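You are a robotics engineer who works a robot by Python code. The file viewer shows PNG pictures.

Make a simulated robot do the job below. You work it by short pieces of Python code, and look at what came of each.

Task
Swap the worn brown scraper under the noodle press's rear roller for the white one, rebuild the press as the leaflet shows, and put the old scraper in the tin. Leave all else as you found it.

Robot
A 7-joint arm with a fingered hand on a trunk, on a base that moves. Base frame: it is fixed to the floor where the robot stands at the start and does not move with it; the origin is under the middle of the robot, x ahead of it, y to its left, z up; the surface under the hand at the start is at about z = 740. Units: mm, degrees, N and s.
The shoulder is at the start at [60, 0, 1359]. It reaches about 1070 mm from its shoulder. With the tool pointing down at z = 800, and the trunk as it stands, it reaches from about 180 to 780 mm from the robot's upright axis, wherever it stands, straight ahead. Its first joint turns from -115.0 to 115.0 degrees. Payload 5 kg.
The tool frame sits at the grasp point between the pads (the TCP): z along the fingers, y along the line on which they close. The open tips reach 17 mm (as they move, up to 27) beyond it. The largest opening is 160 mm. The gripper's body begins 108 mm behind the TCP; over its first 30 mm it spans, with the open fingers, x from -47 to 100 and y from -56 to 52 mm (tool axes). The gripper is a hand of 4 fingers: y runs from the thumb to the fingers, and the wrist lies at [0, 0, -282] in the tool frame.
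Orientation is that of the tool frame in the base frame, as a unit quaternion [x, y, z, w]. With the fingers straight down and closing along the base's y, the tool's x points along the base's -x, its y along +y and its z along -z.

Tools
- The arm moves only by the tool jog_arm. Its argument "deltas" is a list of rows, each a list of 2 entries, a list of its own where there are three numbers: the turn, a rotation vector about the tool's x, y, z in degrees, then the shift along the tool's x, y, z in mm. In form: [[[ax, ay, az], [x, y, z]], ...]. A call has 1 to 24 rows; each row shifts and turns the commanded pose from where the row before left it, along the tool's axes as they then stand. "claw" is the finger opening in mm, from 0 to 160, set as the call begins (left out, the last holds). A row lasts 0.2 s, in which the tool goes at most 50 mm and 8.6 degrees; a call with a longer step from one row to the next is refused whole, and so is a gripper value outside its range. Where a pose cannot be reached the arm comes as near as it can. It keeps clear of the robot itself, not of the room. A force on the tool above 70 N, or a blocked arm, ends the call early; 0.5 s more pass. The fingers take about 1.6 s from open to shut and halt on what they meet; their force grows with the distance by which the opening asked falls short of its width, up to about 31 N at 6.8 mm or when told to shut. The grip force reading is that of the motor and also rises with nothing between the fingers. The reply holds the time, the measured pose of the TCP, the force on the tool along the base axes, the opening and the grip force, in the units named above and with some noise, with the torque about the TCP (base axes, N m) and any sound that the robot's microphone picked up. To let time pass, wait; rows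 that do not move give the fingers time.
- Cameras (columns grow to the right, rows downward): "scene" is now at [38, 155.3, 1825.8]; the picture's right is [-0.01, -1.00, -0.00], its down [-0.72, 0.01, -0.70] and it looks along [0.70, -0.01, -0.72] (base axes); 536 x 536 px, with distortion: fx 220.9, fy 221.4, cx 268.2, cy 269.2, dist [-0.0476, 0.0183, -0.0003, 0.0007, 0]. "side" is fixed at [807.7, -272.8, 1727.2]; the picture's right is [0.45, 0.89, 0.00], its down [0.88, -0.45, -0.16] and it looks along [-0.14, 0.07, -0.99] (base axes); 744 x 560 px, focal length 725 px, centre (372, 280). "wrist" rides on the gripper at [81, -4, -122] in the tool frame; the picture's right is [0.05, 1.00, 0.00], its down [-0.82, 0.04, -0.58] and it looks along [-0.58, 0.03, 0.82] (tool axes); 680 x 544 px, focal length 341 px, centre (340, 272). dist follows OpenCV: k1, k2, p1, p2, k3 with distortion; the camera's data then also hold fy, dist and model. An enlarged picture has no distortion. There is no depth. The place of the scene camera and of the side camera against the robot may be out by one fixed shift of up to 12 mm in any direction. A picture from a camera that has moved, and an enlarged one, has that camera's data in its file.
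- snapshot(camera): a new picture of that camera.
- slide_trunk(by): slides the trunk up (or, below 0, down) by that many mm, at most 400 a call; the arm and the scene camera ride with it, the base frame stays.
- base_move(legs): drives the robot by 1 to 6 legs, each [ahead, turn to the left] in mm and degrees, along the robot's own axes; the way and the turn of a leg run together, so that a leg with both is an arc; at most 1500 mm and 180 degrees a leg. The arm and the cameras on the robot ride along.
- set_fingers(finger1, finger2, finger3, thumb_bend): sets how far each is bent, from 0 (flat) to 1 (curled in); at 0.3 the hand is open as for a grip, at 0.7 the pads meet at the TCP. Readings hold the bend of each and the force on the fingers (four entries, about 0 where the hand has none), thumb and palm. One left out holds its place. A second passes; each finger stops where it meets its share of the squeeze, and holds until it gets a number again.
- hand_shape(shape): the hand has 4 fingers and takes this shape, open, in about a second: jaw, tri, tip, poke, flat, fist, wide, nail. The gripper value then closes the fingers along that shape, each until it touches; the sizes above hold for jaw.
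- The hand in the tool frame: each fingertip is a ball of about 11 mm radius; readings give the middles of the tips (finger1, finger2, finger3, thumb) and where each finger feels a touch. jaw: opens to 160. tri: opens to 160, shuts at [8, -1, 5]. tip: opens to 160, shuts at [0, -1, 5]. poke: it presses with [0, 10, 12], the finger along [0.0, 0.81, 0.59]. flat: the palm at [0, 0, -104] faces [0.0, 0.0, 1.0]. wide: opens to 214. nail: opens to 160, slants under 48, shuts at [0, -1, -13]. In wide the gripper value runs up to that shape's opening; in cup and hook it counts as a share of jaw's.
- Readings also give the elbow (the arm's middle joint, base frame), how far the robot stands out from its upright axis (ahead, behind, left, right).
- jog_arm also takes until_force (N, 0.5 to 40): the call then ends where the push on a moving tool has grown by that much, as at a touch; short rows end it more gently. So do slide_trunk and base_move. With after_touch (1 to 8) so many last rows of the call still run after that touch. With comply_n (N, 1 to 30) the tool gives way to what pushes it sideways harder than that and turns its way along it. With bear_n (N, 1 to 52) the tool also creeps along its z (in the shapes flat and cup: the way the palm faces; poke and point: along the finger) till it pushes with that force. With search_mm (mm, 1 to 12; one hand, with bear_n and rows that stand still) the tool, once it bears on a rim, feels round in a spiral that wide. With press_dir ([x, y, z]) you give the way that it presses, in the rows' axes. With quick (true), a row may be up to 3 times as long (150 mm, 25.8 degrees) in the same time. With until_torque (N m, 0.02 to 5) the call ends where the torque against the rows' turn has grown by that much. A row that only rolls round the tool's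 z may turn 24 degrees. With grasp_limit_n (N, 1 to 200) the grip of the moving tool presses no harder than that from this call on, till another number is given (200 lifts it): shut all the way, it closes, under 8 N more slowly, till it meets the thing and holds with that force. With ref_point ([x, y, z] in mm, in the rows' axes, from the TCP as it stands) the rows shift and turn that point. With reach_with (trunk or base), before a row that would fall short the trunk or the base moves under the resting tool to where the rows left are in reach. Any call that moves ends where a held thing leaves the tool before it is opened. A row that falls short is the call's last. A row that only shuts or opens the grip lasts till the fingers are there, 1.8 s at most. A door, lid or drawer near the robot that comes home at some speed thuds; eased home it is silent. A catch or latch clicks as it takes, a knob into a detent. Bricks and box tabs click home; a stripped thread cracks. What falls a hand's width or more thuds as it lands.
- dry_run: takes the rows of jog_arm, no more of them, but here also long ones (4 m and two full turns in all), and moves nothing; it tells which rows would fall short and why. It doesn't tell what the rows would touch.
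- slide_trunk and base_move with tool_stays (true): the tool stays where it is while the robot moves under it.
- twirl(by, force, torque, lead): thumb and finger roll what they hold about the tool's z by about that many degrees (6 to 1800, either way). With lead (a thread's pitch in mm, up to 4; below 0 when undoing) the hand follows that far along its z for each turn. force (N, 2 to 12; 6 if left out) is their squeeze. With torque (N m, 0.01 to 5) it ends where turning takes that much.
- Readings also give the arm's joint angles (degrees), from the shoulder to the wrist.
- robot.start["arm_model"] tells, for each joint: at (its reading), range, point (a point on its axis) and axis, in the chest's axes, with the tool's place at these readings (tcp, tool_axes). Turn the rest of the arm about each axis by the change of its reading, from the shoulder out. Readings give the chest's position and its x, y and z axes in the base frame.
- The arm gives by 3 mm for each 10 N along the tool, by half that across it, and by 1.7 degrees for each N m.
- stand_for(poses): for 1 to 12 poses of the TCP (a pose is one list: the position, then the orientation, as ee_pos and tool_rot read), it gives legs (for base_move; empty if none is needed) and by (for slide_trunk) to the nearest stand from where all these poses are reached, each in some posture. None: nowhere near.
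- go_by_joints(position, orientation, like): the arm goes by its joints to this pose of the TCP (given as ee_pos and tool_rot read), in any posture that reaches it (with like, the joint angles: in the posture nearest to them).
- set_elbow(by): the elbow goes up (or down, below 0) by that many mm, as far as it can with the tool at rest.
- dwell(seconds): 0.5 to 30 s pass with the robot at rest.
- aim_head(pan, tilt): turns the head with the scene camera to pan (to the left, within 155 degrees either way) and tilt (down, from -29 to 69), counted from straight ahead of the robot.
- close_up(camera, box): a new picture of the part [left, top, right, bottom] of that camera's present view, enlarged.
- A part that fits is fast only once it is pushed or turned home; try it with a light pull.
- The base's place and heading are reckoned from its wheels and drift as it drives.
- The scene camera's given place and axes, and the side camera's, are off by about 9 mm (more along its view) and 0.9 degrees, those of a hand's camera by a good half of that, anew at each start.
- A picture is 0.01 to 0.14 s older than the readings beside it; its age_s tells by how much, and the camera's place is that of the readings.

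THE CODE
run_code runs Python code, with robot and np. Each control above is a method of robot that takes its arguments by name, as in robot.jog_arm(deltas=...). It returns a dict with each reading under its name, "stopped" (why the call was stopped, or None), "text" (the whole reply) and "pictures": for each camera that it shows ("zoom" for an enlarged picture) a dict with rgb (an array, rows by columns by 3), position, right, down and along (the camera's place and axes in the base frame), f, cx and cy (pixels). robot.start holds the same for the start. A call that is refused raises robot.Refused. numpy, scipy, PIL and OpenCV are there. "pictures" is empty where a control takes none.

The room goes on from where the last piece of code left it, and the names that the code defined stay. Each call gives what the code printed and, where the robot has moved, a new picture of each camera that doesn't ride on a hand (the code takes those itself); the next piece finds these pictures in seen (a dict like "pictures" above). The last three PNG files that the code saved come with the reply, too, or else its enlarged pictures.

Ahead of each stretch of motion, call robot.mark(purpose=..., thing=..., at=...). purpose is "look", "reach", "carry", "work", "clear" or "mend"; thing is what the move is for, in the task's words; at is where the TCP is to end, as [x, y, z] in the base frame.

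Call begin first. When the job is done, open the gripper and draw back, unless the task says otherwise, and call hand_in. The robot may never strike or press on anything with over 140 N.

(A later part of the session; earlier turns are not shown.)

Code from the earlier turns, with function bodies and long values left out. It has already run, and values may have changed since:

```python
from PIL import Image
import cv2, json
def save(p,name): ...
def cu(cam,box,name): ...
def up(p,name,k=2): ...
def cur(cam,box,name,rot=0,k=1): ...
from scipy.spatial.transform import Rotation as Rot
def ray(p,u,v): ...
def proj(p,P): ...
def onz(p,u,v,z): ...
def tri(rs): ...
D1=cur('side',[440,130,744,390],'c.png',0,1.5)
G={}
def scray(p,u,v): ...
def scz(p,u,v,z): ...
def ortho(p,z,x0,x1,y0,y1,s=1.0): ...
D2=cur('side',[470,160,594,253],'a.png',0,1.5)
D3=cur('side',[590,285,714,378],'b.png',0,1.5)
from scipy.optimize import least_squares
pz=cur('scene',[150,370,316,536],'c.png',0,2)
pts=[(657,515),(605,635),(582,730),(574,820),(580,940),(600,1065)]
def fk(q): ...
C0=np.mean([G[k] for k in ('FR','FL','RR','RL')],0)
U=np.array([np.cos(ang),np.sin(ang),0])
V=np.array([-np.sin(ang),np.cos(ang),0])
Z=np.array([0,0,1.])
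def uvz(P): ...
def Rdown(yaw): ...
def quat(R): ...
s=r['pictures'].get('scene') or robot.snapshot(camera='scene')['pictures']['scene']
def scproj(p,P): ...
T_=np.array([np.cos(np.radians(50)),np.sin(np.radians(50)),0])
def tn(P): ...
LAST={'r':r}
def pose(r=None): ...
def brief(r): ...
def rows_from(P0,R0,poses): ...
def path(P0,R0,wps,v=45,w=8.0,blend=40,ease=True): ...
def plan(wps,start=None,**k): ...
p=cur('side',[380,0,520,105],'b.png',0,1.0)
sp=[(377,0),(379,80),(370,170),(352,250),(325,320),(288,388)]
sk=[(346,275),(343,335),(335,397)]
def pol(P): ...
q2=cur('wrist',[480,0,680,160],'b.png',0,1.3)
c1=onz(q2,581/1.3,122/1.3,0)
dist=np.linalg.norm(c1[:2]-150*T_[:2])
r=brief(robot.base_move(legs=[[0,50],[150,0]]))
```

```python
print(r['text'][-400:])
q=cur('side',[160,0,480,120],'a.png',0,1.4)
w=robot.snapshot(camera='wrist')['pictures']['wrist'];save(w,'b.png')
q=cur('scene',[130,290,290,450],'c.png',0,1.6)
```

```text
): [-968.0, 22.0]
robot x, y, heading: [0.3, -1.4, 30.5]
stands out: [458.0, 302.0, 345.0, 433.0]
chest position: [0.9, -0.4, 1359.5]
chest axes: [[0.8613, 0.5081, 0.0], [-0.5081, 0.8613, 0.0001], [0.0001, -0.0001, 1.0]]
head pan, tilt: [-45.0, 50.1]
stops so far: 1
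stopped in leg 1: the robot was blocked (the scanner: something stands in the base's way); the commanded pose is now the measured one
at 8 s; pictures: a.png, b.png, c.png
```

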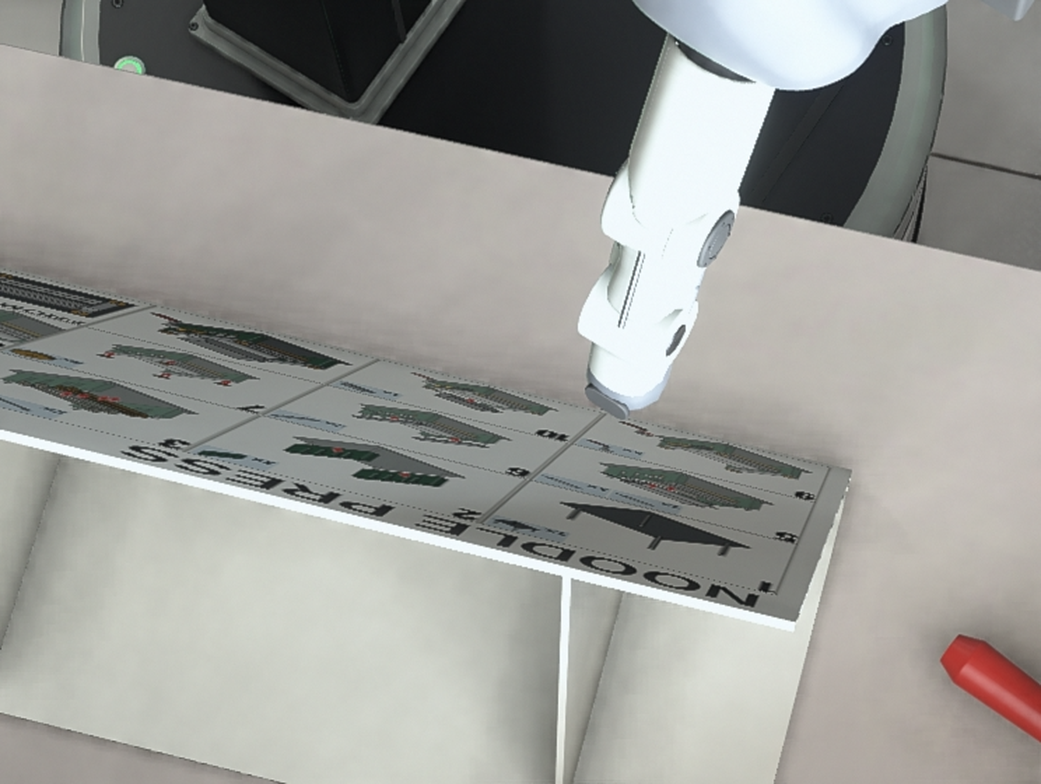

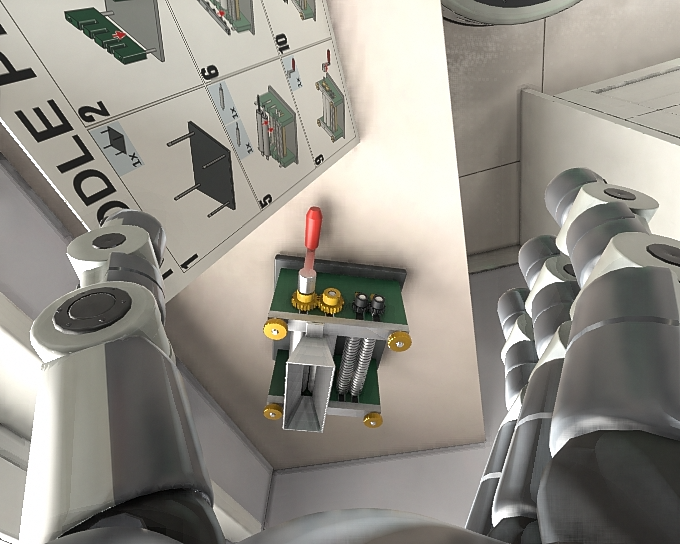

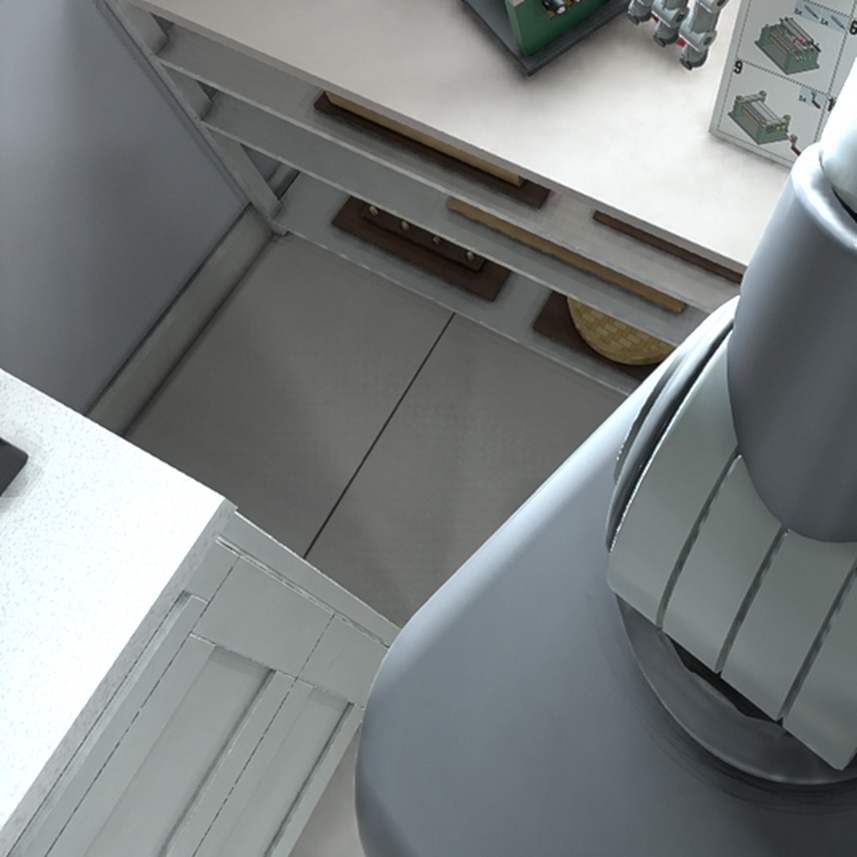

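```python
Wa=cur('wrist',[250,245,430,440],'a.png',180,2)
Wb=cur('wrist',[262,270,362,350],'b.png',180,1.6)
Sb=cur('scene',[200,245,260,305],'c.png',0,2)
RA=LAST['r']
```

```text
at 8 s; pictures: a.png, b.png, c.png
```

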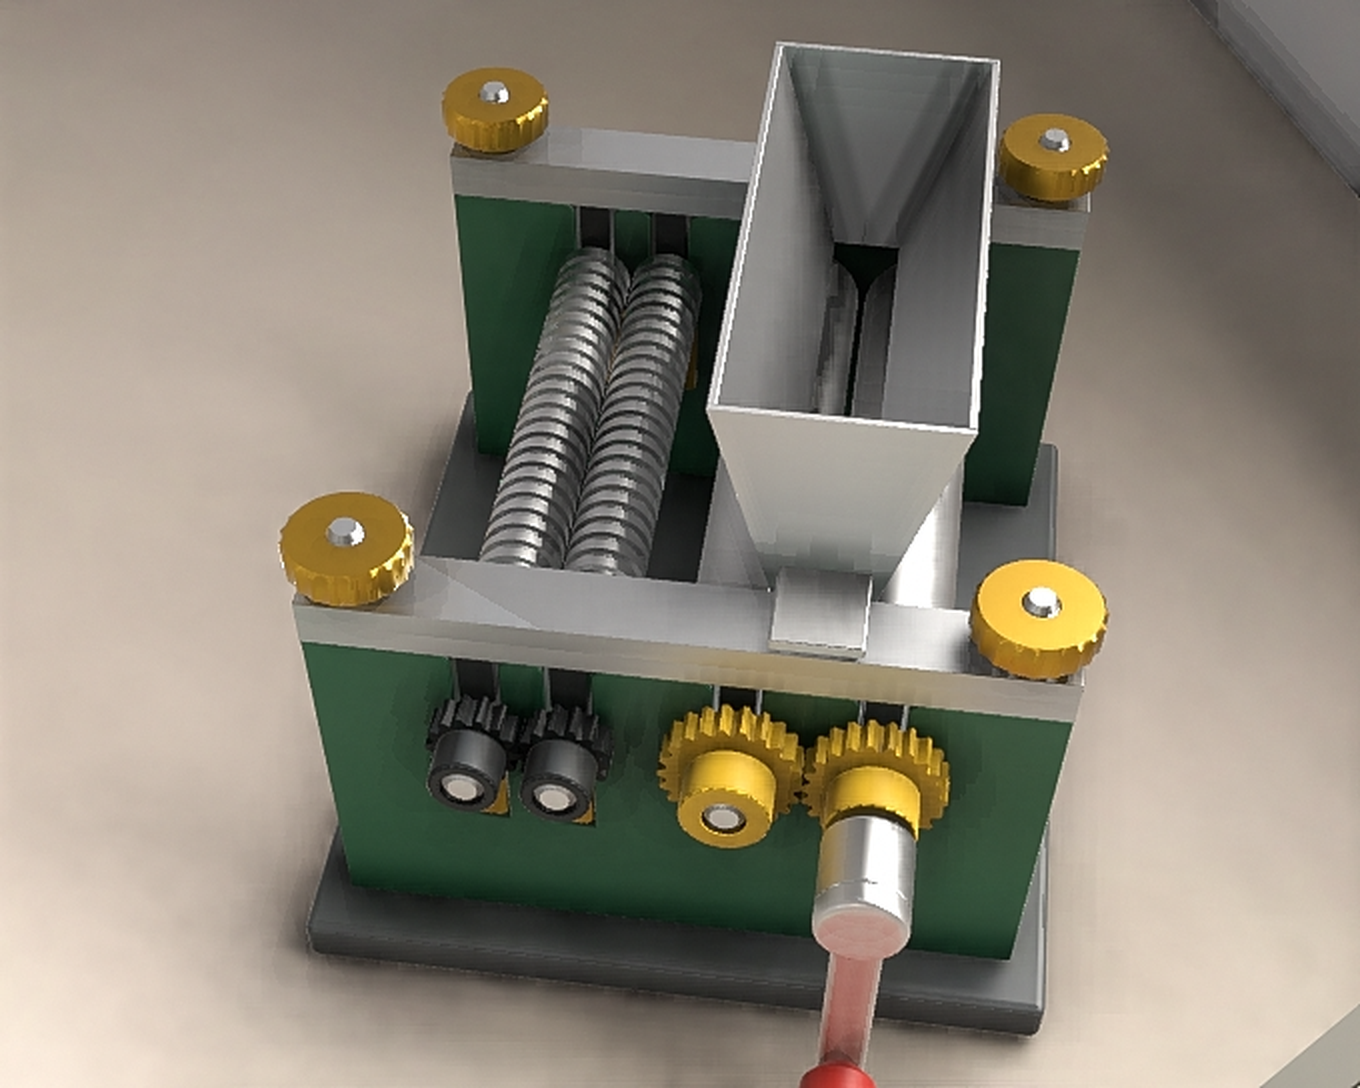

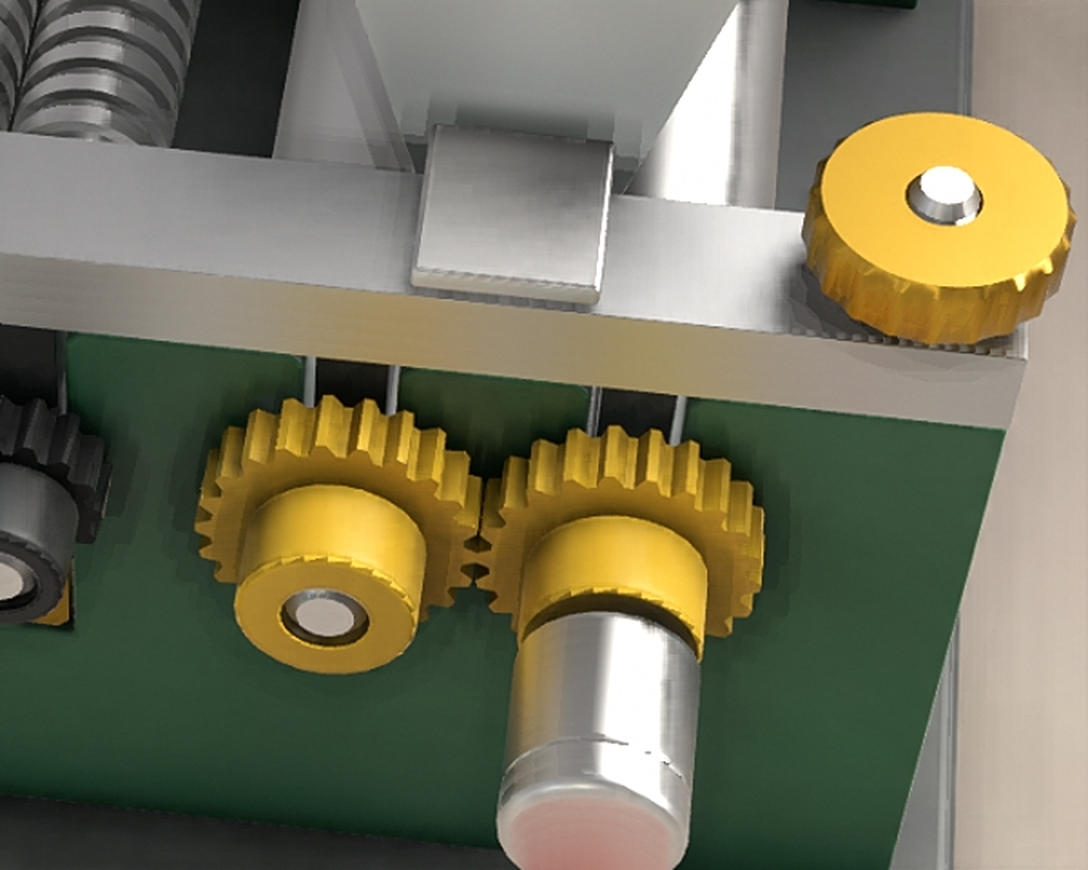

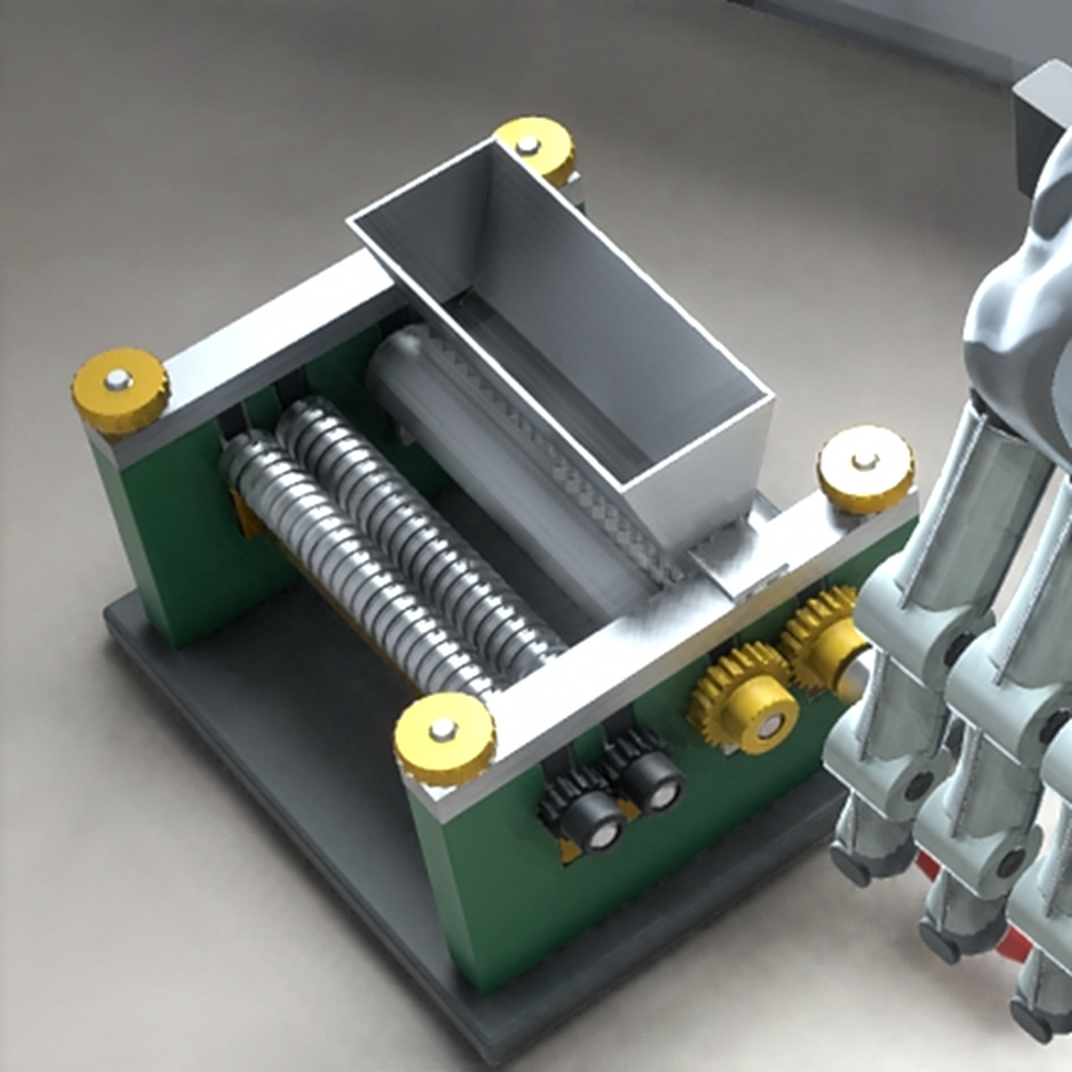

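```python
def simlegs(x,y,h,legs):
    out=[]
    for d,a in legs:
        for i in range(20):
            hm=np.radians(h+a/40);x+=d/20*np.cos(hm);y+=d/20*np.sin(hm);h+=a/20
            if i%5==4: 
                t,n,_=tn(np.array([x,y,0]));out.append((round(t),round(n),round(h),round(n+max(300,260*np.cos(np.radians(50-h))+85))))
    return out
legs=[[-75,-30],[0,48],[135,0],[98,-48],[0,-12]]
print(simlegs(0.3,-1.4,30.5,legs))
robot.mark(purpose='reach',thing='hopper of the noodle press',at=[510,-76,1050])
r=brief(robot.base_move(legs=legs,tool_stays=True))
print(r['robot x, y, heading'],r['joint angles'],r['stands out'],r['elbow'])
```

```text
[(-18, -6, 23, 310), (-34, -16, 16, 284), (-49, -27, 8, 273), (-62, -41, 0, 259), (-62, -41, 12, 259), (-62, -41, 24, 279), (-62, -41, 36, 297), (-62, -41, 48, 304), (-28, -40, 48, 305), (5, -39, 48, 306), (39, -38, 48, 307), (73, -37, 48, 308), (97, -34, 36, 304), (120, -26, 24, 294), (141, -13, 13, 287), (159, 4, 1, 304), (159, 4, -2, 304), (159, 4, -5, 304), (159, 4, -8, 304), (159, 4, -11, 304)]
t 31.4 pos [ 507.   -85.  1049.6] F [-0.9, -0.3, -0.6] M [0.0, 0.03, 0.0] gap 160.0 grip 0.0 stop None
    stops so far 1
[110.3, 120.5, -13.0] [61.3, 39.8, 50.0, 131.8, -69.0, 40.7, -108.2] [516.0, 302.0, 345.0, 345.0] [269.4, -141.6, 1640.7]
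at 31 s; pictures: scene, side
```

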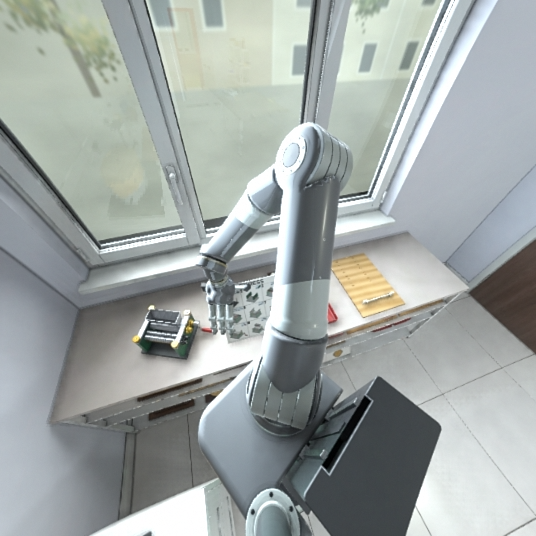

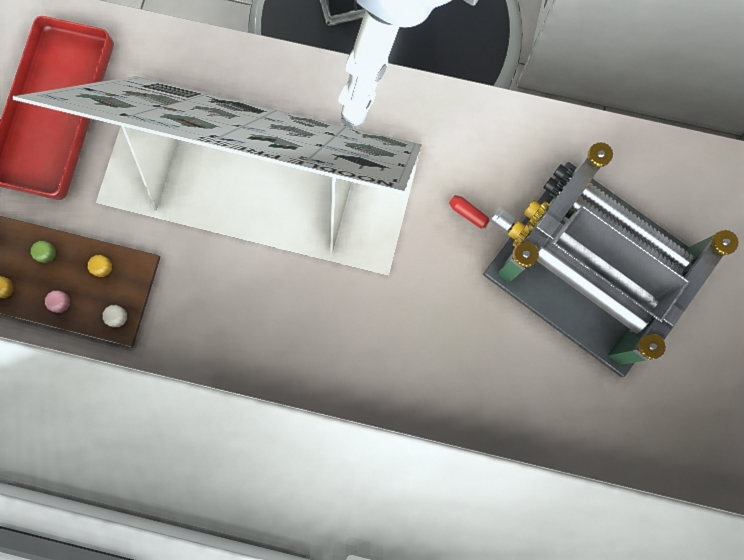

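```python
def zoom_at(cam,P,half=None,full=None,mm=30):
    full=full or robot.snapshot(camera=cam)['pictures'][cam]
    c=scproj(full,P) if cam=='scene' else proj(full,P)
    H,W=full['rgb'].shape[:2]
    dist=(np.array(P)-full['position'])@full['along']
    hw=half or max(W/12,mm*full['f']/dist); hh=hw*H/W
    l=min(max(c[0]-hw,0),W-2*hw);t=min(max(c[1]-hh,0),H-2*hh)
    r=robot.close_up(camera=cam,box=[int(round(l)),int(round(t)),int(round(l+2*hw)),int(round(t+2*hh))])
    p=r['pictures']['zoom'];p['tcp']=pose(r) if 'ee_pos' in r else pose();return p
def yellow(rgb):
    a=rgb.astype(float);return (a[...,0]-a[...,2]>45)&(a[...,1]-a[...,2]>30)&(a[...,0]>=a[...,1]-5)
def find_stud(p,P):
    m=yellow(p['rgb']).astype('u1');m=cv2.morphologyEx(m,cv2.MORPH_CLOSE,np.ones((3,3),'u1'))
    n,lab,st,cen=cv2.connectedComponentsWithStats(1-m,connectivity=4)
    c=proj(p,P);sc=p['f']/((np.array(P)-p['position'])@p['along']);best=None
    for i in range(1,n):
        A=st[i,4]/sc**2
        if 22<A<90 and st[i,2]/sc<14 and st[i,3]/sc<14:
            d=np.linalg.norm(cen[i]-c)
            if best is None or d<best[0]: best=(d,cen[i],A)
    return best
OBS=[]
def obs_studs(cam,names=('FR','FL','RR','RL'),tag='',show=None):
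    full=robot.snapshot(camera=cam)['pictures'][cam];ims=[]
    for k in names:
        c=proj(full,G[k]);H,W=full['rgb'].shape[:2]
        if not(10<c[0]<W-10 and 10<c[1]<H-10): continue
        p=zoom_at(cam,G[k],full=full,mm=35);b=find_stud(p,G[k]);im=p['rgb'].copy()
        if b is not None:
            OBS.append(dict(cam=cam,k=k,uv=b[1],p={x:p[x] for x in p if x!='rgb'},tag=tag))
            cv2.drawMarker(im,tuple(int(round(x)) for x in b[1]),(255,0,0),cv2.MARKER_CROSS,30,1)
            print(cam,k,uvz(onz(p,*b[1],G[k][2])),round(b[2]))
        ims.append(cv2.resize(im,None,fx=.5,fy=.5,interpolation=cv2.INTER_AREA))
    if show and ims: Image.fromarray(np.hstack(ims)).save(show)
obs_studs('wrist',tag='v0',show='a.png');obs_studs('side',tag='s',show='b.png')
```

```text
wrist FR [-95.51  68.18 872.82] 44
wrist FL [ 88.26  64.15 869.78] 42
wrist RR [-100.45  -88.74  871.7 ] 42
wrist RL [ 82.16 -93.55 869.06] 41
side FR [-93.79  76.53 872.82] 52
side FL [ 89.48  77.44 869.78] 58
side RR [-95.03 -81.36 871.7 ] 52
side RL [ 88.95 -81.42 869.06] 56
at 31 s; pictures: a.png, b.png
```

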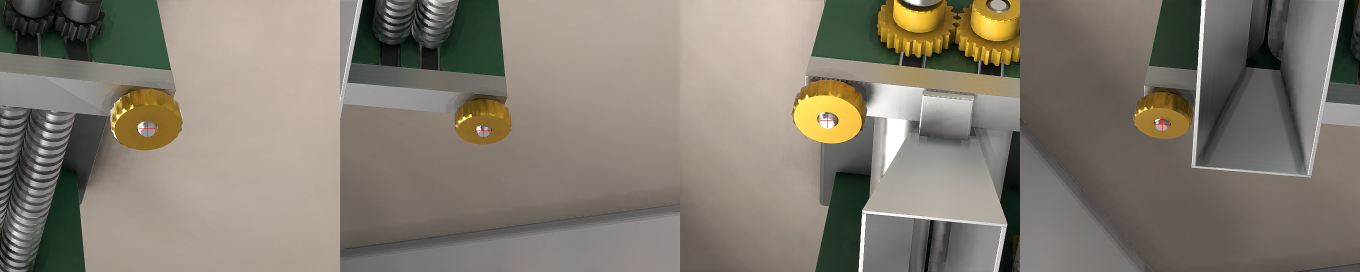

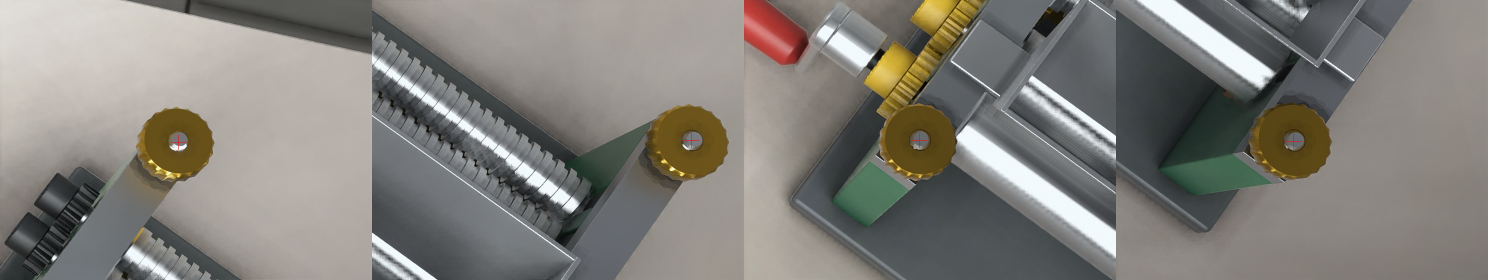

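```python
CMD={'P':None,'R':None}
def run_rows(rows,**kw):
    r=None
    for i in range(0,len(rows),24):
        r=robot.jog_arm(deltas=rows[i:i+24],**kw);LAST['r']=r
        kw.pop('claw',None)
        if r['stopped']: break
    return r
def go(wps,v=45,w=8.0,blend=40,ease=True,quiet=False,tail=0,**kw):
    rows=plan(wps,v=v,w=w,blend=blend,ease=ease)+[[[0,0,0],[0,0,0]]]*tail
    r=run_rows(rows,**kw)
    P,R=pose(r);eP=P-np.array(wps[-1][0]);eR=Rot.from_matrix(R@wps[-1][1].T).as_rotvec(degrees=True)
    if not quiet: brief(r);print('   err',eP,eR)
    return r
def setframe(c,yaw):
    global C0,U,V,YAW
    C0=np.array([c[0],c[1],0.]);YAW=yaw;a=np.radians(yaw)
    U=np.array([np.cos(a),np.sin(a),0]);V=np.array([-np.sin(a),np.cos(a),0])
def PW(u,v,z): return C0+u*U+v*V+z*Z
SG={'FR':(-1,1),'FL':(1,1),'RR':(-1,-1),'RL':(1,-1)}
setframe(C0-6*U-12.5*V,24.5)
for k,(a,b) in SG.items(): G[k]=PW(92*a,79*b,869.5)
robot.mark(purpose='reach',thing='hopper',at=PW(0,-30,885).tolist())
r=go([(PW(0,-30,1050),Rdown(YAW))],claw=90)
print(r['joint angles'],r['elbow'],r['chest position'])
obs_studs('wrist',tag='v1')
r=brief(robot.slide_trunk(by=-90))
obs_studs('wrist',tag='v2',show='a.png')
save(robot.snapshot(camera='wrist')['pictures']['wrist'],'b.png')
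print(r['fingertips'])
```

```text
t 33.6 pos [ 799.7   44.8 1051.2] F [-1.0, 0.0, -0.4] M [0.01, 0.0, -0.01] gap 89.2 grip 0.1 stop None
    joints allow a turn about the tool's z of [360.0, -60.0]
    stops so far 1
   err [ 0.36 -0.09  1.2 ] [-0.02  0.11  0.1 ]
[21.5, 60.9, 46.3, 83.1, -67.0, 67.4, -108.9] [474.0, -70.1, 1523.6] [108.7, 119.9, 1359.6]
wrist FR [-94.07  81.01 869.5 ] 52
wrist RR [-94.09 -79.77 869.5 ] 43
wrist RL [ 89.35 -79.13 869.5 ] 48
t 35.3 pos [798.9  42.9 961.5] F [0.6, -0.5, 0.3] M [0.0, 0.02, -0.02] gap 89.7 grip 0.0 stop None
    stops so far 1
wrist FR [-92.63  81.46 869.5 ] 59
wrist RL [ 90.83 -79.49 869.5 ] 46
[[30.2, 54.4, 5.8], [-0.5, 55.6, 5.4], [-29.9, 54.6, 5.4], [0.3, -57.9, 3.6]]
at 35 s; pictures: scene, side, a.png, b.png
```

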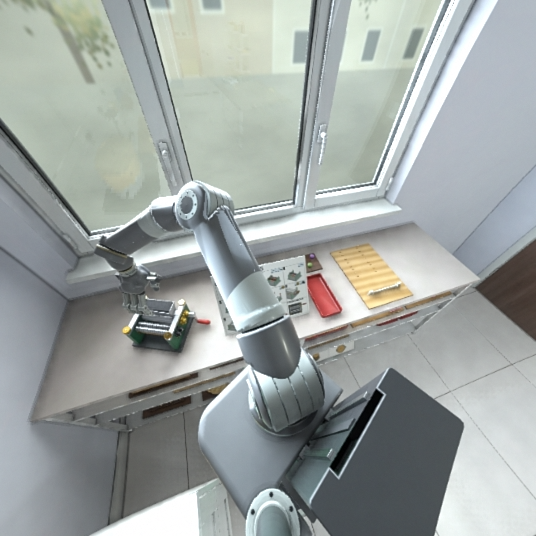

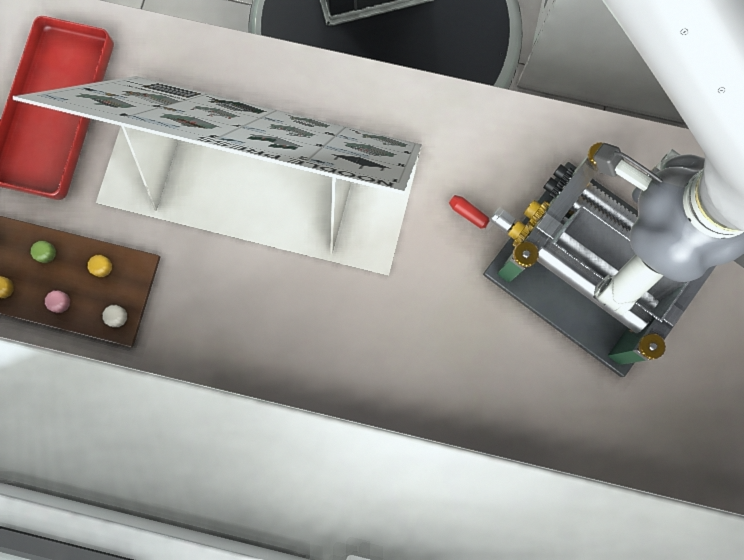

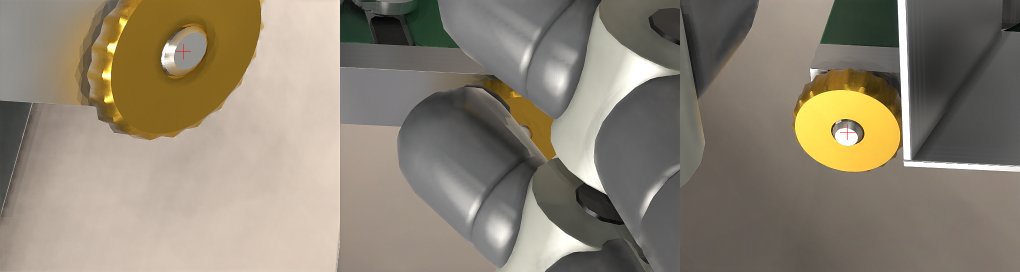

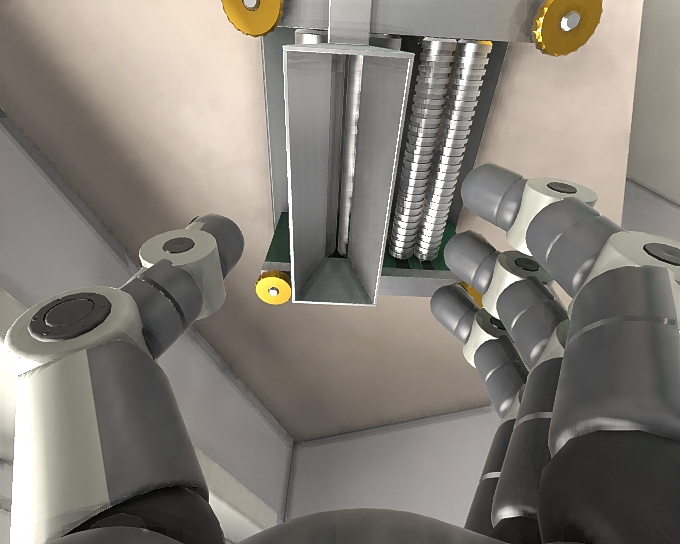

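```python
def sphere_outline(p,Cc,rad,n=90):
    d=np.array(Cc)-p['position'];L=np.linalg.norm(d);e=d/L
    a=np.cross(e,[0.3,0.5,0.8]);a/=np.linalg.norm(a);b=np.cross(e,a)
    rr=rad*np.sqrt(1-rad**2/L**2);cc=np.array(Cc)-e*rad**2/L
    return np.array([proj(p,cc+rr*(np.cos(t)*a+np.sin(t)*b)) for t in np.linspace(0,2*np.pi,n)])
def draw(im,pts,col=(255,0,0),closed=False,k=1):
    cv2.polylines(im,[np.round(((np.array(pts)+0.5)*k-0.5)*16).astype(np.int32)],closed,col,1,cv2.LINE_AA,4)
def mean_state(n=8):
    rs=[robot.snapshot(camera='wrist') for _ in range(n)]
    return rs
rs=mean_state(6)
print([k for k in rs[0]])
for x in rs: print(x.get('ee_pos'),x['pictures']['wrist']['position'],x.get('fingertips'))
```

```text
['stopped', 'text', 'taken', 'pictures']
None [ 726.3    6.2 1084.4] None
None [ 726.3    6.2 1084.4] None
None [ 726.3    6.2 1084.4] None
None [ 726.3    6.2 1084.4] None
None [ 726.3    6.2 1084.4] None
None [ 726.3    6.2 1084.4] None
at 35 s; pictures: none, as the robot has not moved
```

```python
P,R=pose();w=rs[0]['pictures']['wrist']
print(R.T@(w['position']-P),R.T@w['right'],R.T@w['down'],R.T@w['along'])
w0=Wa;P0,R0=pose(RA);print(R0.T@(w0['position']-P0))
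tipsT=np.array([[30,55.0,5.6],[0,55.0,5.6],[-30,55.0,5.6],[0,-57.7,3.7]])
Zs=[];ims=[]
for box in ([410,150,560,350],[170,190,270,290]):
    p=robot.close_up(camera='wrist',box=box)['pictures']['zoom'];Zs.append(p)
    im=cv2.resize(p['rgb'],None,fx=1.5,fy=1.5,interpolation=cv2.INTER_CUBIC)
    for t in tipsT: draw(im,sphere_outline(p,P+R@t,11),k=1.5)
    ims.append(im)
Image.fromarray(ims[0]).save('a.png');Image.fromarray(ims[1]).save('b.png')
```

```text
[  81.28   -3.31 -122.9 ] [0.05 1.   0.  ] [-0.82  0.04 -0.58] [-0.58  0.03  0.82]
[  81.93   -5.02 -121.34]
at 35 s; pictures: a.png, b.png
```

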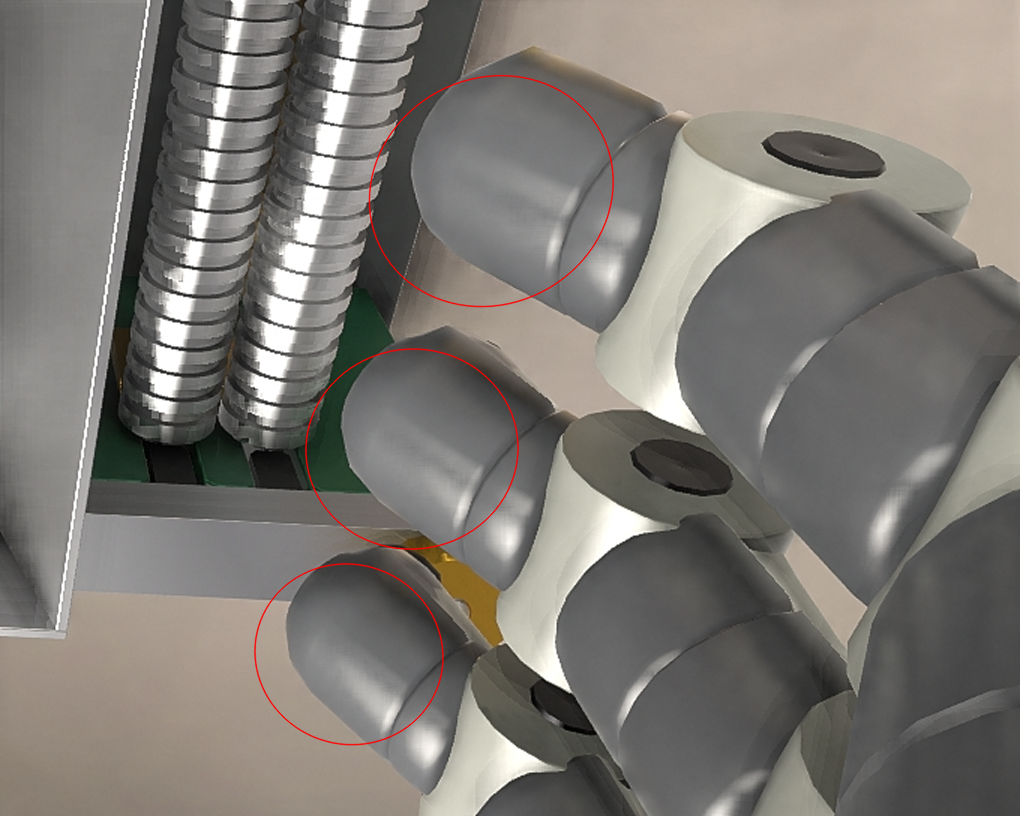

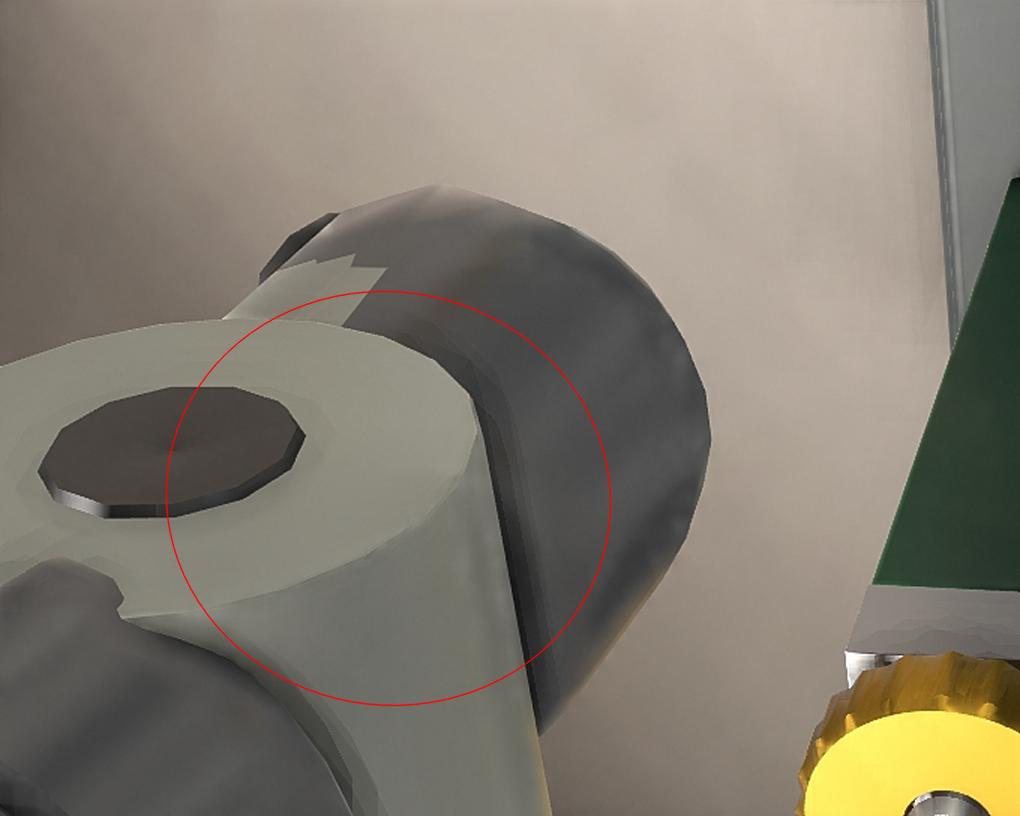

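```python
WC=np.array([81.0,-4.2,-122.0])
WR=np.stack([R.T@w['right'],R.T@w['down'],R.T@w['along']],1); WR=Rot.from_matrix(WR).as_matrix()
w00=robot.start
Rs=Rot.from_quat(robot.start['tool_rot']).as_matrix()
print(np.round(WR.T,4).tolist())
print(np.round(Rs.T@np.array([[-0.0521,0.9986,0],[0.8154,0.0424,0.5772],[0.5764,0.0301,-0.8165]]).T,4).T.tolist())
print(np.round(R0.T@np.stack([w0['right'],w0['down'],w0['along']],1),4).T.tolist())
def camR(p): return Rot.from_matrix(np.stack([p['right'],p['down'],p['along']],1)).as_matrix()
def corr(p,x):  # x: shift (camera axes), rotation (deg, camera axes)
    Rc=camR(p);q=dict(p);q['position']=np.array(p['position'])+Rc@x[:3]
    Rn=Rc@Rot.from_rotvec(x[3:6],degrees=True).as_matrix()
    q['right'],q['down'],q['along']=Rn.T;return q
def intool(p):
    q=dict(p);q['position']=WC;q['right'],q['down'],q['along']=WR.T;return q
SIL=[(0,0,[(412,175),(420,213),(440,238),(418,125),(440,93),(500,272),(560,303)]),
     (0,1,[(342,418),(350,458),(352,380),(375,357),(400,505),(440,540)]),
     (0,2,[(287,628),(297,668),(300,590),(325,567),(345,715),(385,752)]),
     (1,3,[(710,437),(705,390),(660,300),(615,252),(686,540)])]
def caps(o,d,Cc,ax):
    ss=np.linspace(0,25,26);Q=Cc+ss[:,None]*ax-o
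    return np.min(np.linalg.norm(np.cross(Q,d),axis=1))
def bundle(x,full=False):
    xw=x[:6];cx,cy,cz,yaw,a,b=x[6:12];xs=x[12:18];al=x[18];res=[]
    u=np.array([np.cos(np.radians(yaw)),np.sin(np.radians(yaw)),0]);v=np.cross(Z,u)
    for o in OBS:
        S=np.array([cx,cy,cz])+SG[o['k']][0]*a*u+SG[o['k']][1]*b*v
        q=corr(o['p'],xw if o['cam']=='wrist' else xs);oo,d=ray(q,*o['uv'])
        e=(S-oo)-d*((S-oo)@d);res+=[e@q['right']/0.4,e@q['down']/0.4]
    for zi,fi,pp in SIL:
        q=corr(intool(Zs[zi]),xw);sg=1 if fi<3 else -1
        ax=np.array([0,sg*np.sin(np.radians(al)),-np.cos(np.radians(al))])
        for uu,vv in pp:
            oo,d=ray(q,uu/1.5,vv/1.5);res.append((caps(oo,d,tipsT[fi],ax)-(11 if fi<3 else 13))/1.0)
    res+=list(xw[:3]/4)+list(xw[3:]/0.5)+list(xs[:3]/15)+list(xs[3:]/1.5)+[(al-30)/20]
    return np.array(res)
x0=np.r_[np.zeros(6),C0[0],C0[1],869.5,YAW,92,79,np.zeros(6),30]
sol=least_squares(bundle,x0);XB=sol.x;print(XB);print(np.sqrt(np.diag(np.linalg.inv(sol.jac.T@sol.jac))));print(sol.fun)
```

```text
[[0.0517, 0.9987, 0.0003], [-0.8155, 0.0424, -0.5772], [-0.5765, 0.0296, 0.8166]]
[[0.0521, 0.9986, -0.002], [-0.8154, 0.0412, -0.5773], [-0.5764, 0.0317, 0.8164]]
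[[0.0496, 0.9987, 0.0], [-0.8143, 0.0404, -0.5791], [-0.5783, 0.0287, 0.8153]]
[ -1.65   2.23   0.9   -0.42  -0.42  -0.26 789.71  68.88 876.93  24.48
  89.93  78.08  -3.92   6.9    6.39   0.3   -0.14   1.18  34.4 ]
[0.52 0.48 0.96 0.08 0.13 0.11 0.67 0.63 1.06 0.11 0.23 0.19 6.29 7.57
 4.11 0.47 0.43 0.18 6.98]
[ 0.36 -0.55  0.08 -0.87 -0.14  0.71 -0.36  0.53 -0.15 -0.19  0.27  0.17
  0.22  0.25 -0.35 -0.23 -0.22  0.44  1.35  0.57  0.35 -0.22 -0.02 -1.09
 -1.33  0.7   0.2   0.3  -0.    0.4   0.09 -0.34 -0.18  0.24  0.04  0.26
 -0.34 -0.7   0.08  0.16  0.05 -0.26 -0.86 -0.26  0.17  0.11  0.14 -0.08
 -0.09  0.01 -0.41  0.56  0.22 -0.84 -0.83 -0.53 -0.26  0.46  0.43  0.2
 -0.1   0.78  0.22]
at 35 s; pictures: none, as the robot has not moved
```

```python
def apply_fit():
    global XW,XS,ZS
    XW=XB[:6].copy();XS=XB[12:18].copy();setframe(XB[6:8],XB[9]);ZS=XB[8]
    for k,(a,b) in SG.items(): G[k]=PW(XB[10]*a,XB[11]*b,ZS)
apply_fit()
def CW(p): return corr(p,XW)
def CS(p): return corr(p,XS)
def moved(p,x):
    Rz=Rot.from_euler('z',x[2],degrees=True).as_matrix();q=dict(p)
    q['position']=C0+Rz@(np.array(p['position'])-C0)+np.array([x[0],x[1],0])
    for k in('right','down','along'):q[k]=Rz@p[k]
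    return q
un=lambda x,y,k:(680-(x+0.5)/k,544-(y+0.5)/k)
st={'FL':(494,93),'RL':(1054,141),'FR':(344,532),'RR':(1042,601)}
s_=least_squares(lambda x:np.concatenate([proj(moved(CW(Wa),x),G[k])-np.array(un(*v,2)) for k,v in st.items()]),np.zeros(3));print(s_.x,s_.fun)
Wa_=moved(CW(Wa),s_.x);Wb_=moved(CW(Wb),s_.x)
def onplane(p,uv,n,P0):
    o,d=ray(p,*uv);return o+d*((P0-o)@n)/(d@n)
def onu(p,uv,u): return uvz(onplane(p,uv,U,PW(u,0,0)))
def onv(p,uv,v): return uvz(onplane(p,uv,V,PW(0,v,0)))
def T2(a,b): P,e=tri([ray(*a),ray(*b)]);return uvz(P),e
D1_,D2_,D3_=CS(D1),CS(D2),CS(D3)
d=lambda x,y:((x+.5)/1.5,(y+.5)/1.5)
for n,a,b in [('hFL',(777,42),(935,488)),('hFR',(707,409),(595,248)),('hRR',(978,434),(499,366)),('hRL',(1000,60),(849,616)),('plateRRbot',(1010,958),(321,465)),('baseRR',(1046,1005),(277,463))]:
    print(n,T2((Wa_,*un(*a,2)),(D1_,*d(*b))))
print('tab',T2((Wb_,*un(413,272,1.6)),(D2_,*d(692,482))),T2((Wb_,*un(600,288,1.6)),(D2_,*d(602,606))))
for n,a in dict(barTopR=(1028,360),barBotR=(1005,430),tabBot=(598,304),sl_r1=(590,388),sl_r2=(690,398),sl_f1=(303,358),sl_f2=(401,368),tong_r1=(601,390),tong_r2=(676,396),combBot=(73,626)).items(): print(n,onu(Wb_,un(*a,1.6),-100))
for n,a in dict(barTopF=(295,605),barBotF=(303,642),plateBotF=(352,885),plateBotR=(1010,958)).items(): print(n,onu(Wa_,un(*a,2),-100))
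print('table',onu(Wa_,un(1035,1034,2),-113))
print('front gear end',T2((Wb_,*un(326,617,1.6)),(D2_,*d(530,421))))
print('cutter ends',T2((Wa_,*un(461,789,2)),(D2_,*d(785,86))),T2((Wa_,*un(550,797,2)),(D2_,*d(694,204))))
print('crank end',T2((Wa_,*un(860,930,2)),(D2_,*d(225,492))))
```

```text
[ -0.82 -17.46  -1.45] [ 0.22 -0.38 -0.67  0.8   0.25 -0.21  0.11  0.03]
hFL (array([ 72.36,  -1.83, 908.02]), [0.08, 0.08])
hFR (array([-71.46,  -1.59, 905.37]), [0.24, 0.24])
hRR (array([-74.06, -59.15, 907.74]), [0.24, 0.24])
hRL (array([ 73.41, -58.47, 907.7 ]), [0.74, 0.74])
plateRRbot (array([-99.14, -89.16, 756.23]), [0.23, 0.23])
baseRR (array([-113.94,  -99.33,  757.08]), [0.33, 0.33])
tab (array([-98.81, -19.3 , 865.23]), [0.19, 0.19]) (array([-98.5 , -40.72, 865.36]), [0.2, 0.2])
barTopR [-100.    -90.04  862.15]
barBotR [-100.    -89.52  850.28]
tabBot [-100.    -40.88  864.17]
sl_r1 [-100.    -41.15  850.19]
sl_r2 [-100.    -52.87  850.23]
sl_f1 [-100.     -7.24  850.29]
sl_f2 [-100.    -18.86  850.3 ]
tong_r1 [-100.    -42.46  850.04]
tong_r2 [-100.    -51.22  850.33]
combBot [-100.     21.76  795.41]
barTopF [-100.     88.94  862.72]
barBotF [-100.     88.93  850.83]
plateBotF [-100.     89.87  757.1 ]
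plateBotR [-100.    -89.23  757.22]
table [-113.    -98.6   741.83]
front gear end (array([-120.91,  -12.84,  828.61]), [0.23, 0.23])
cutter ends (array([-120.67,   49.32,  828.62]), [0.08, 0.08]) (array([-120.75,   27.65,  828.96]), [0.43, 0.43])
crank end (array([-148.78,  -46.91,  828.59]), [0.13, 0.13])
at 35 s; pictures: none, as the robot has not moved
```

```python
def campose():
    w=robot.snapshot(camera='wrist')['pictures']['wrist'];Rc=camR(w);R=Rc@WR.T
    return w['position']-R@WC,R
def cmp():
    P,R=pose();P2,R2=campose()
    print('   reading',uvz(P),'cam',uvz(P2),'tilt',Rot.from_matrix(R2@Rdown(YAW).T).as_rotvec(degrees=True),Rot.from_matrix(R@Rdown(YAW).T).as_rotvec(degrees=True))
cmp()
robot.mark(purpose='reach',thing='hopper',at=PW(0,-30,894).tolist())
r=go([(PW(0,-30,894),Rdown(YAW))],v=25,claw=80);cmp()
save(robot.snapshot(camera='wrist')['pictures']['wrist'],'a.png')
```

```text
reading [ -2.39 -27.45 961.5 ] cam [ -2.68 -26.56 962.4 ] tilt [-0.    0.    0.01] [0.   0.   0.01]
t 36.5 pos [802.5  43.8 893.7] F [-0.2, -0.5, -0.6] M [0.0, 0.0, 0.02] gap 79.3 grip 0.0 stop None
    joints allow a turn about the tool's z of [360.0, -60.0]
    stops so far 1
   err [ 0.37  2.23 -0.3 ] [0.11 0.02 0.01]
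   reading [  1.26 -28.12 893.7 ] cam [  0.35 -28.93 894.76] tilt [ 0.02  0.04 -0.02] [0.11 0.02 0.01]
at 36 s; pictures: scene, side, a.png
```

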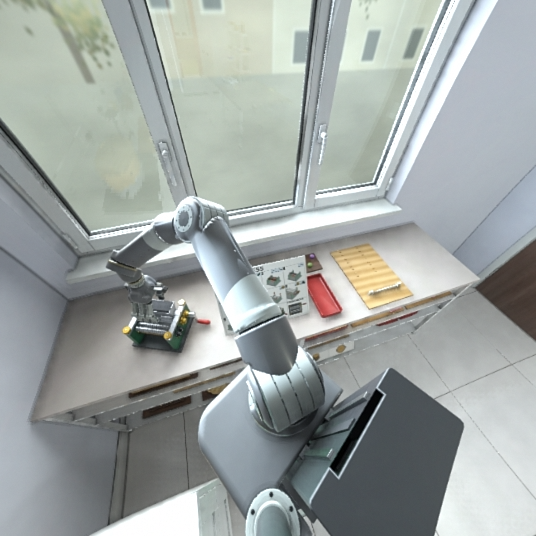

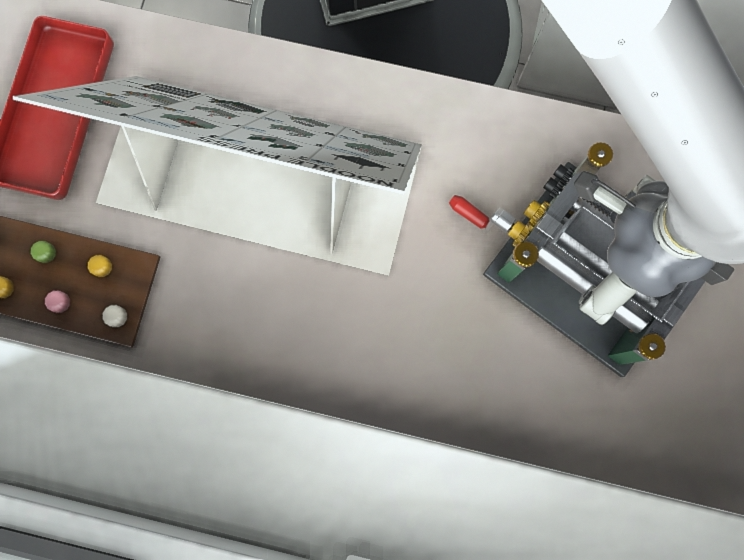

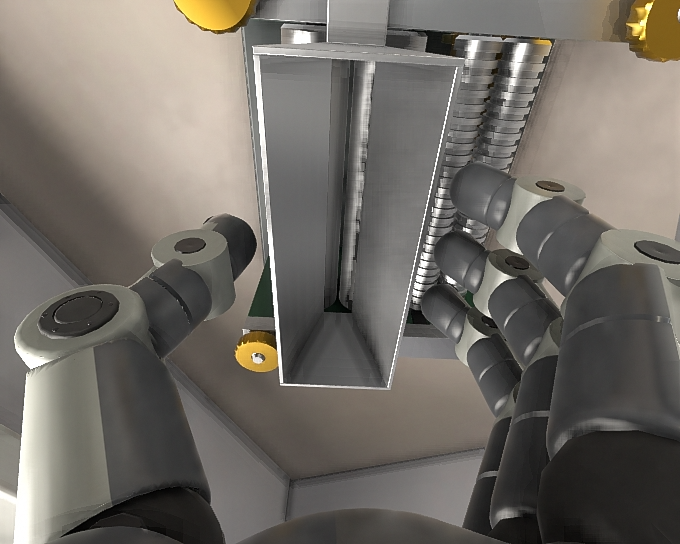

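```python
def plan(wps,start=None,**k):
    P0,R0=start or campose()
    return rows_from(P0,R0,path(P0,R0,wps,**k))
def brief(r,cp=True):
    LAST['r']=r
    P,R=campose();LAST['P'],LAST['R']=P,R
    print('t',r['time'],'uvz',uvz(P),'rot',np.array([U,V,Z])@Rot.from_matrix(R@Rdown(YAW).T).as_rotvec(degrees=True),'F(uvz)',np.array([U,V,Z])@r['contact_force'],'M',np.array([U,V,Z])@r['wrist_torque'],'gap',r['finger_gap'],'grip',r['finger_force'],'ff',r['finger forces'],'stop',r['stopped'])
    ex=[k for k in r if k not in robot.start and k not in('stops so far',"joints allow a turn about the tool's z of")]
    for k in ex: print('   ',k,r[k])
    return r
def go(wps,v=45,w=8.0,blend=40,ease=True,tail=0,**kw):
    rows=plan(wps,v=v,w=w,blend=blend,ease=ease)+[[[0,0,0],[0,0,0]]]*tail
    return brief(run_rows(rows,**kw))
STILL=[[0,0,0],[0,0,0]]
def grip(claw,limit=None,n=1,**kw):
    if limit: kw['grasp_limit_n']=limit
    return brief(robot.jog_arm(deltas=[STILL]*n,claw=claw,**kw))
R0_=Rdown(YAW)
r=go([(PW(0,-30,894),R0_)],claw=0,grasp_limit_n=14,tail=6)
print(r['fingertips'])
HOP=dict(P=LAST['P'],R=LAST['R'],tips=r['fingertips'])
HOP['pic']=robot.snapshot(camera='wrist')['pictures']['wrist'];save(HOP['pic'],'a.png')
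```

```text
t 38.3 uvz [  0.57 -29.96 893.86] rot [ 0.1  -0.03  0.04] F(uvz) [-1.13  0.18 -0.8 ] M [-0.03 -0.01  0.  ] gap 41.7 grip 13.6 ff [1.5, 1.6, 1.6, 0.1, 4.8, 0.0] stop None
    mean force [-0.02, 0.05, 0.14]
    touch [[30.3, 23.6, 3.2], [0.2, 23.4, 3.4], [-30.5, 23.1, 3.3], [0.1, -22.7, 1.0]]
[[29.9, 32.0, 6.8], [-0.2, 31.6, 6.0], [-30.0, 32.0, 7.1], [-0.8, -33.5, 3.9]]
at 38 s; pictures: scene, side, a.png
```

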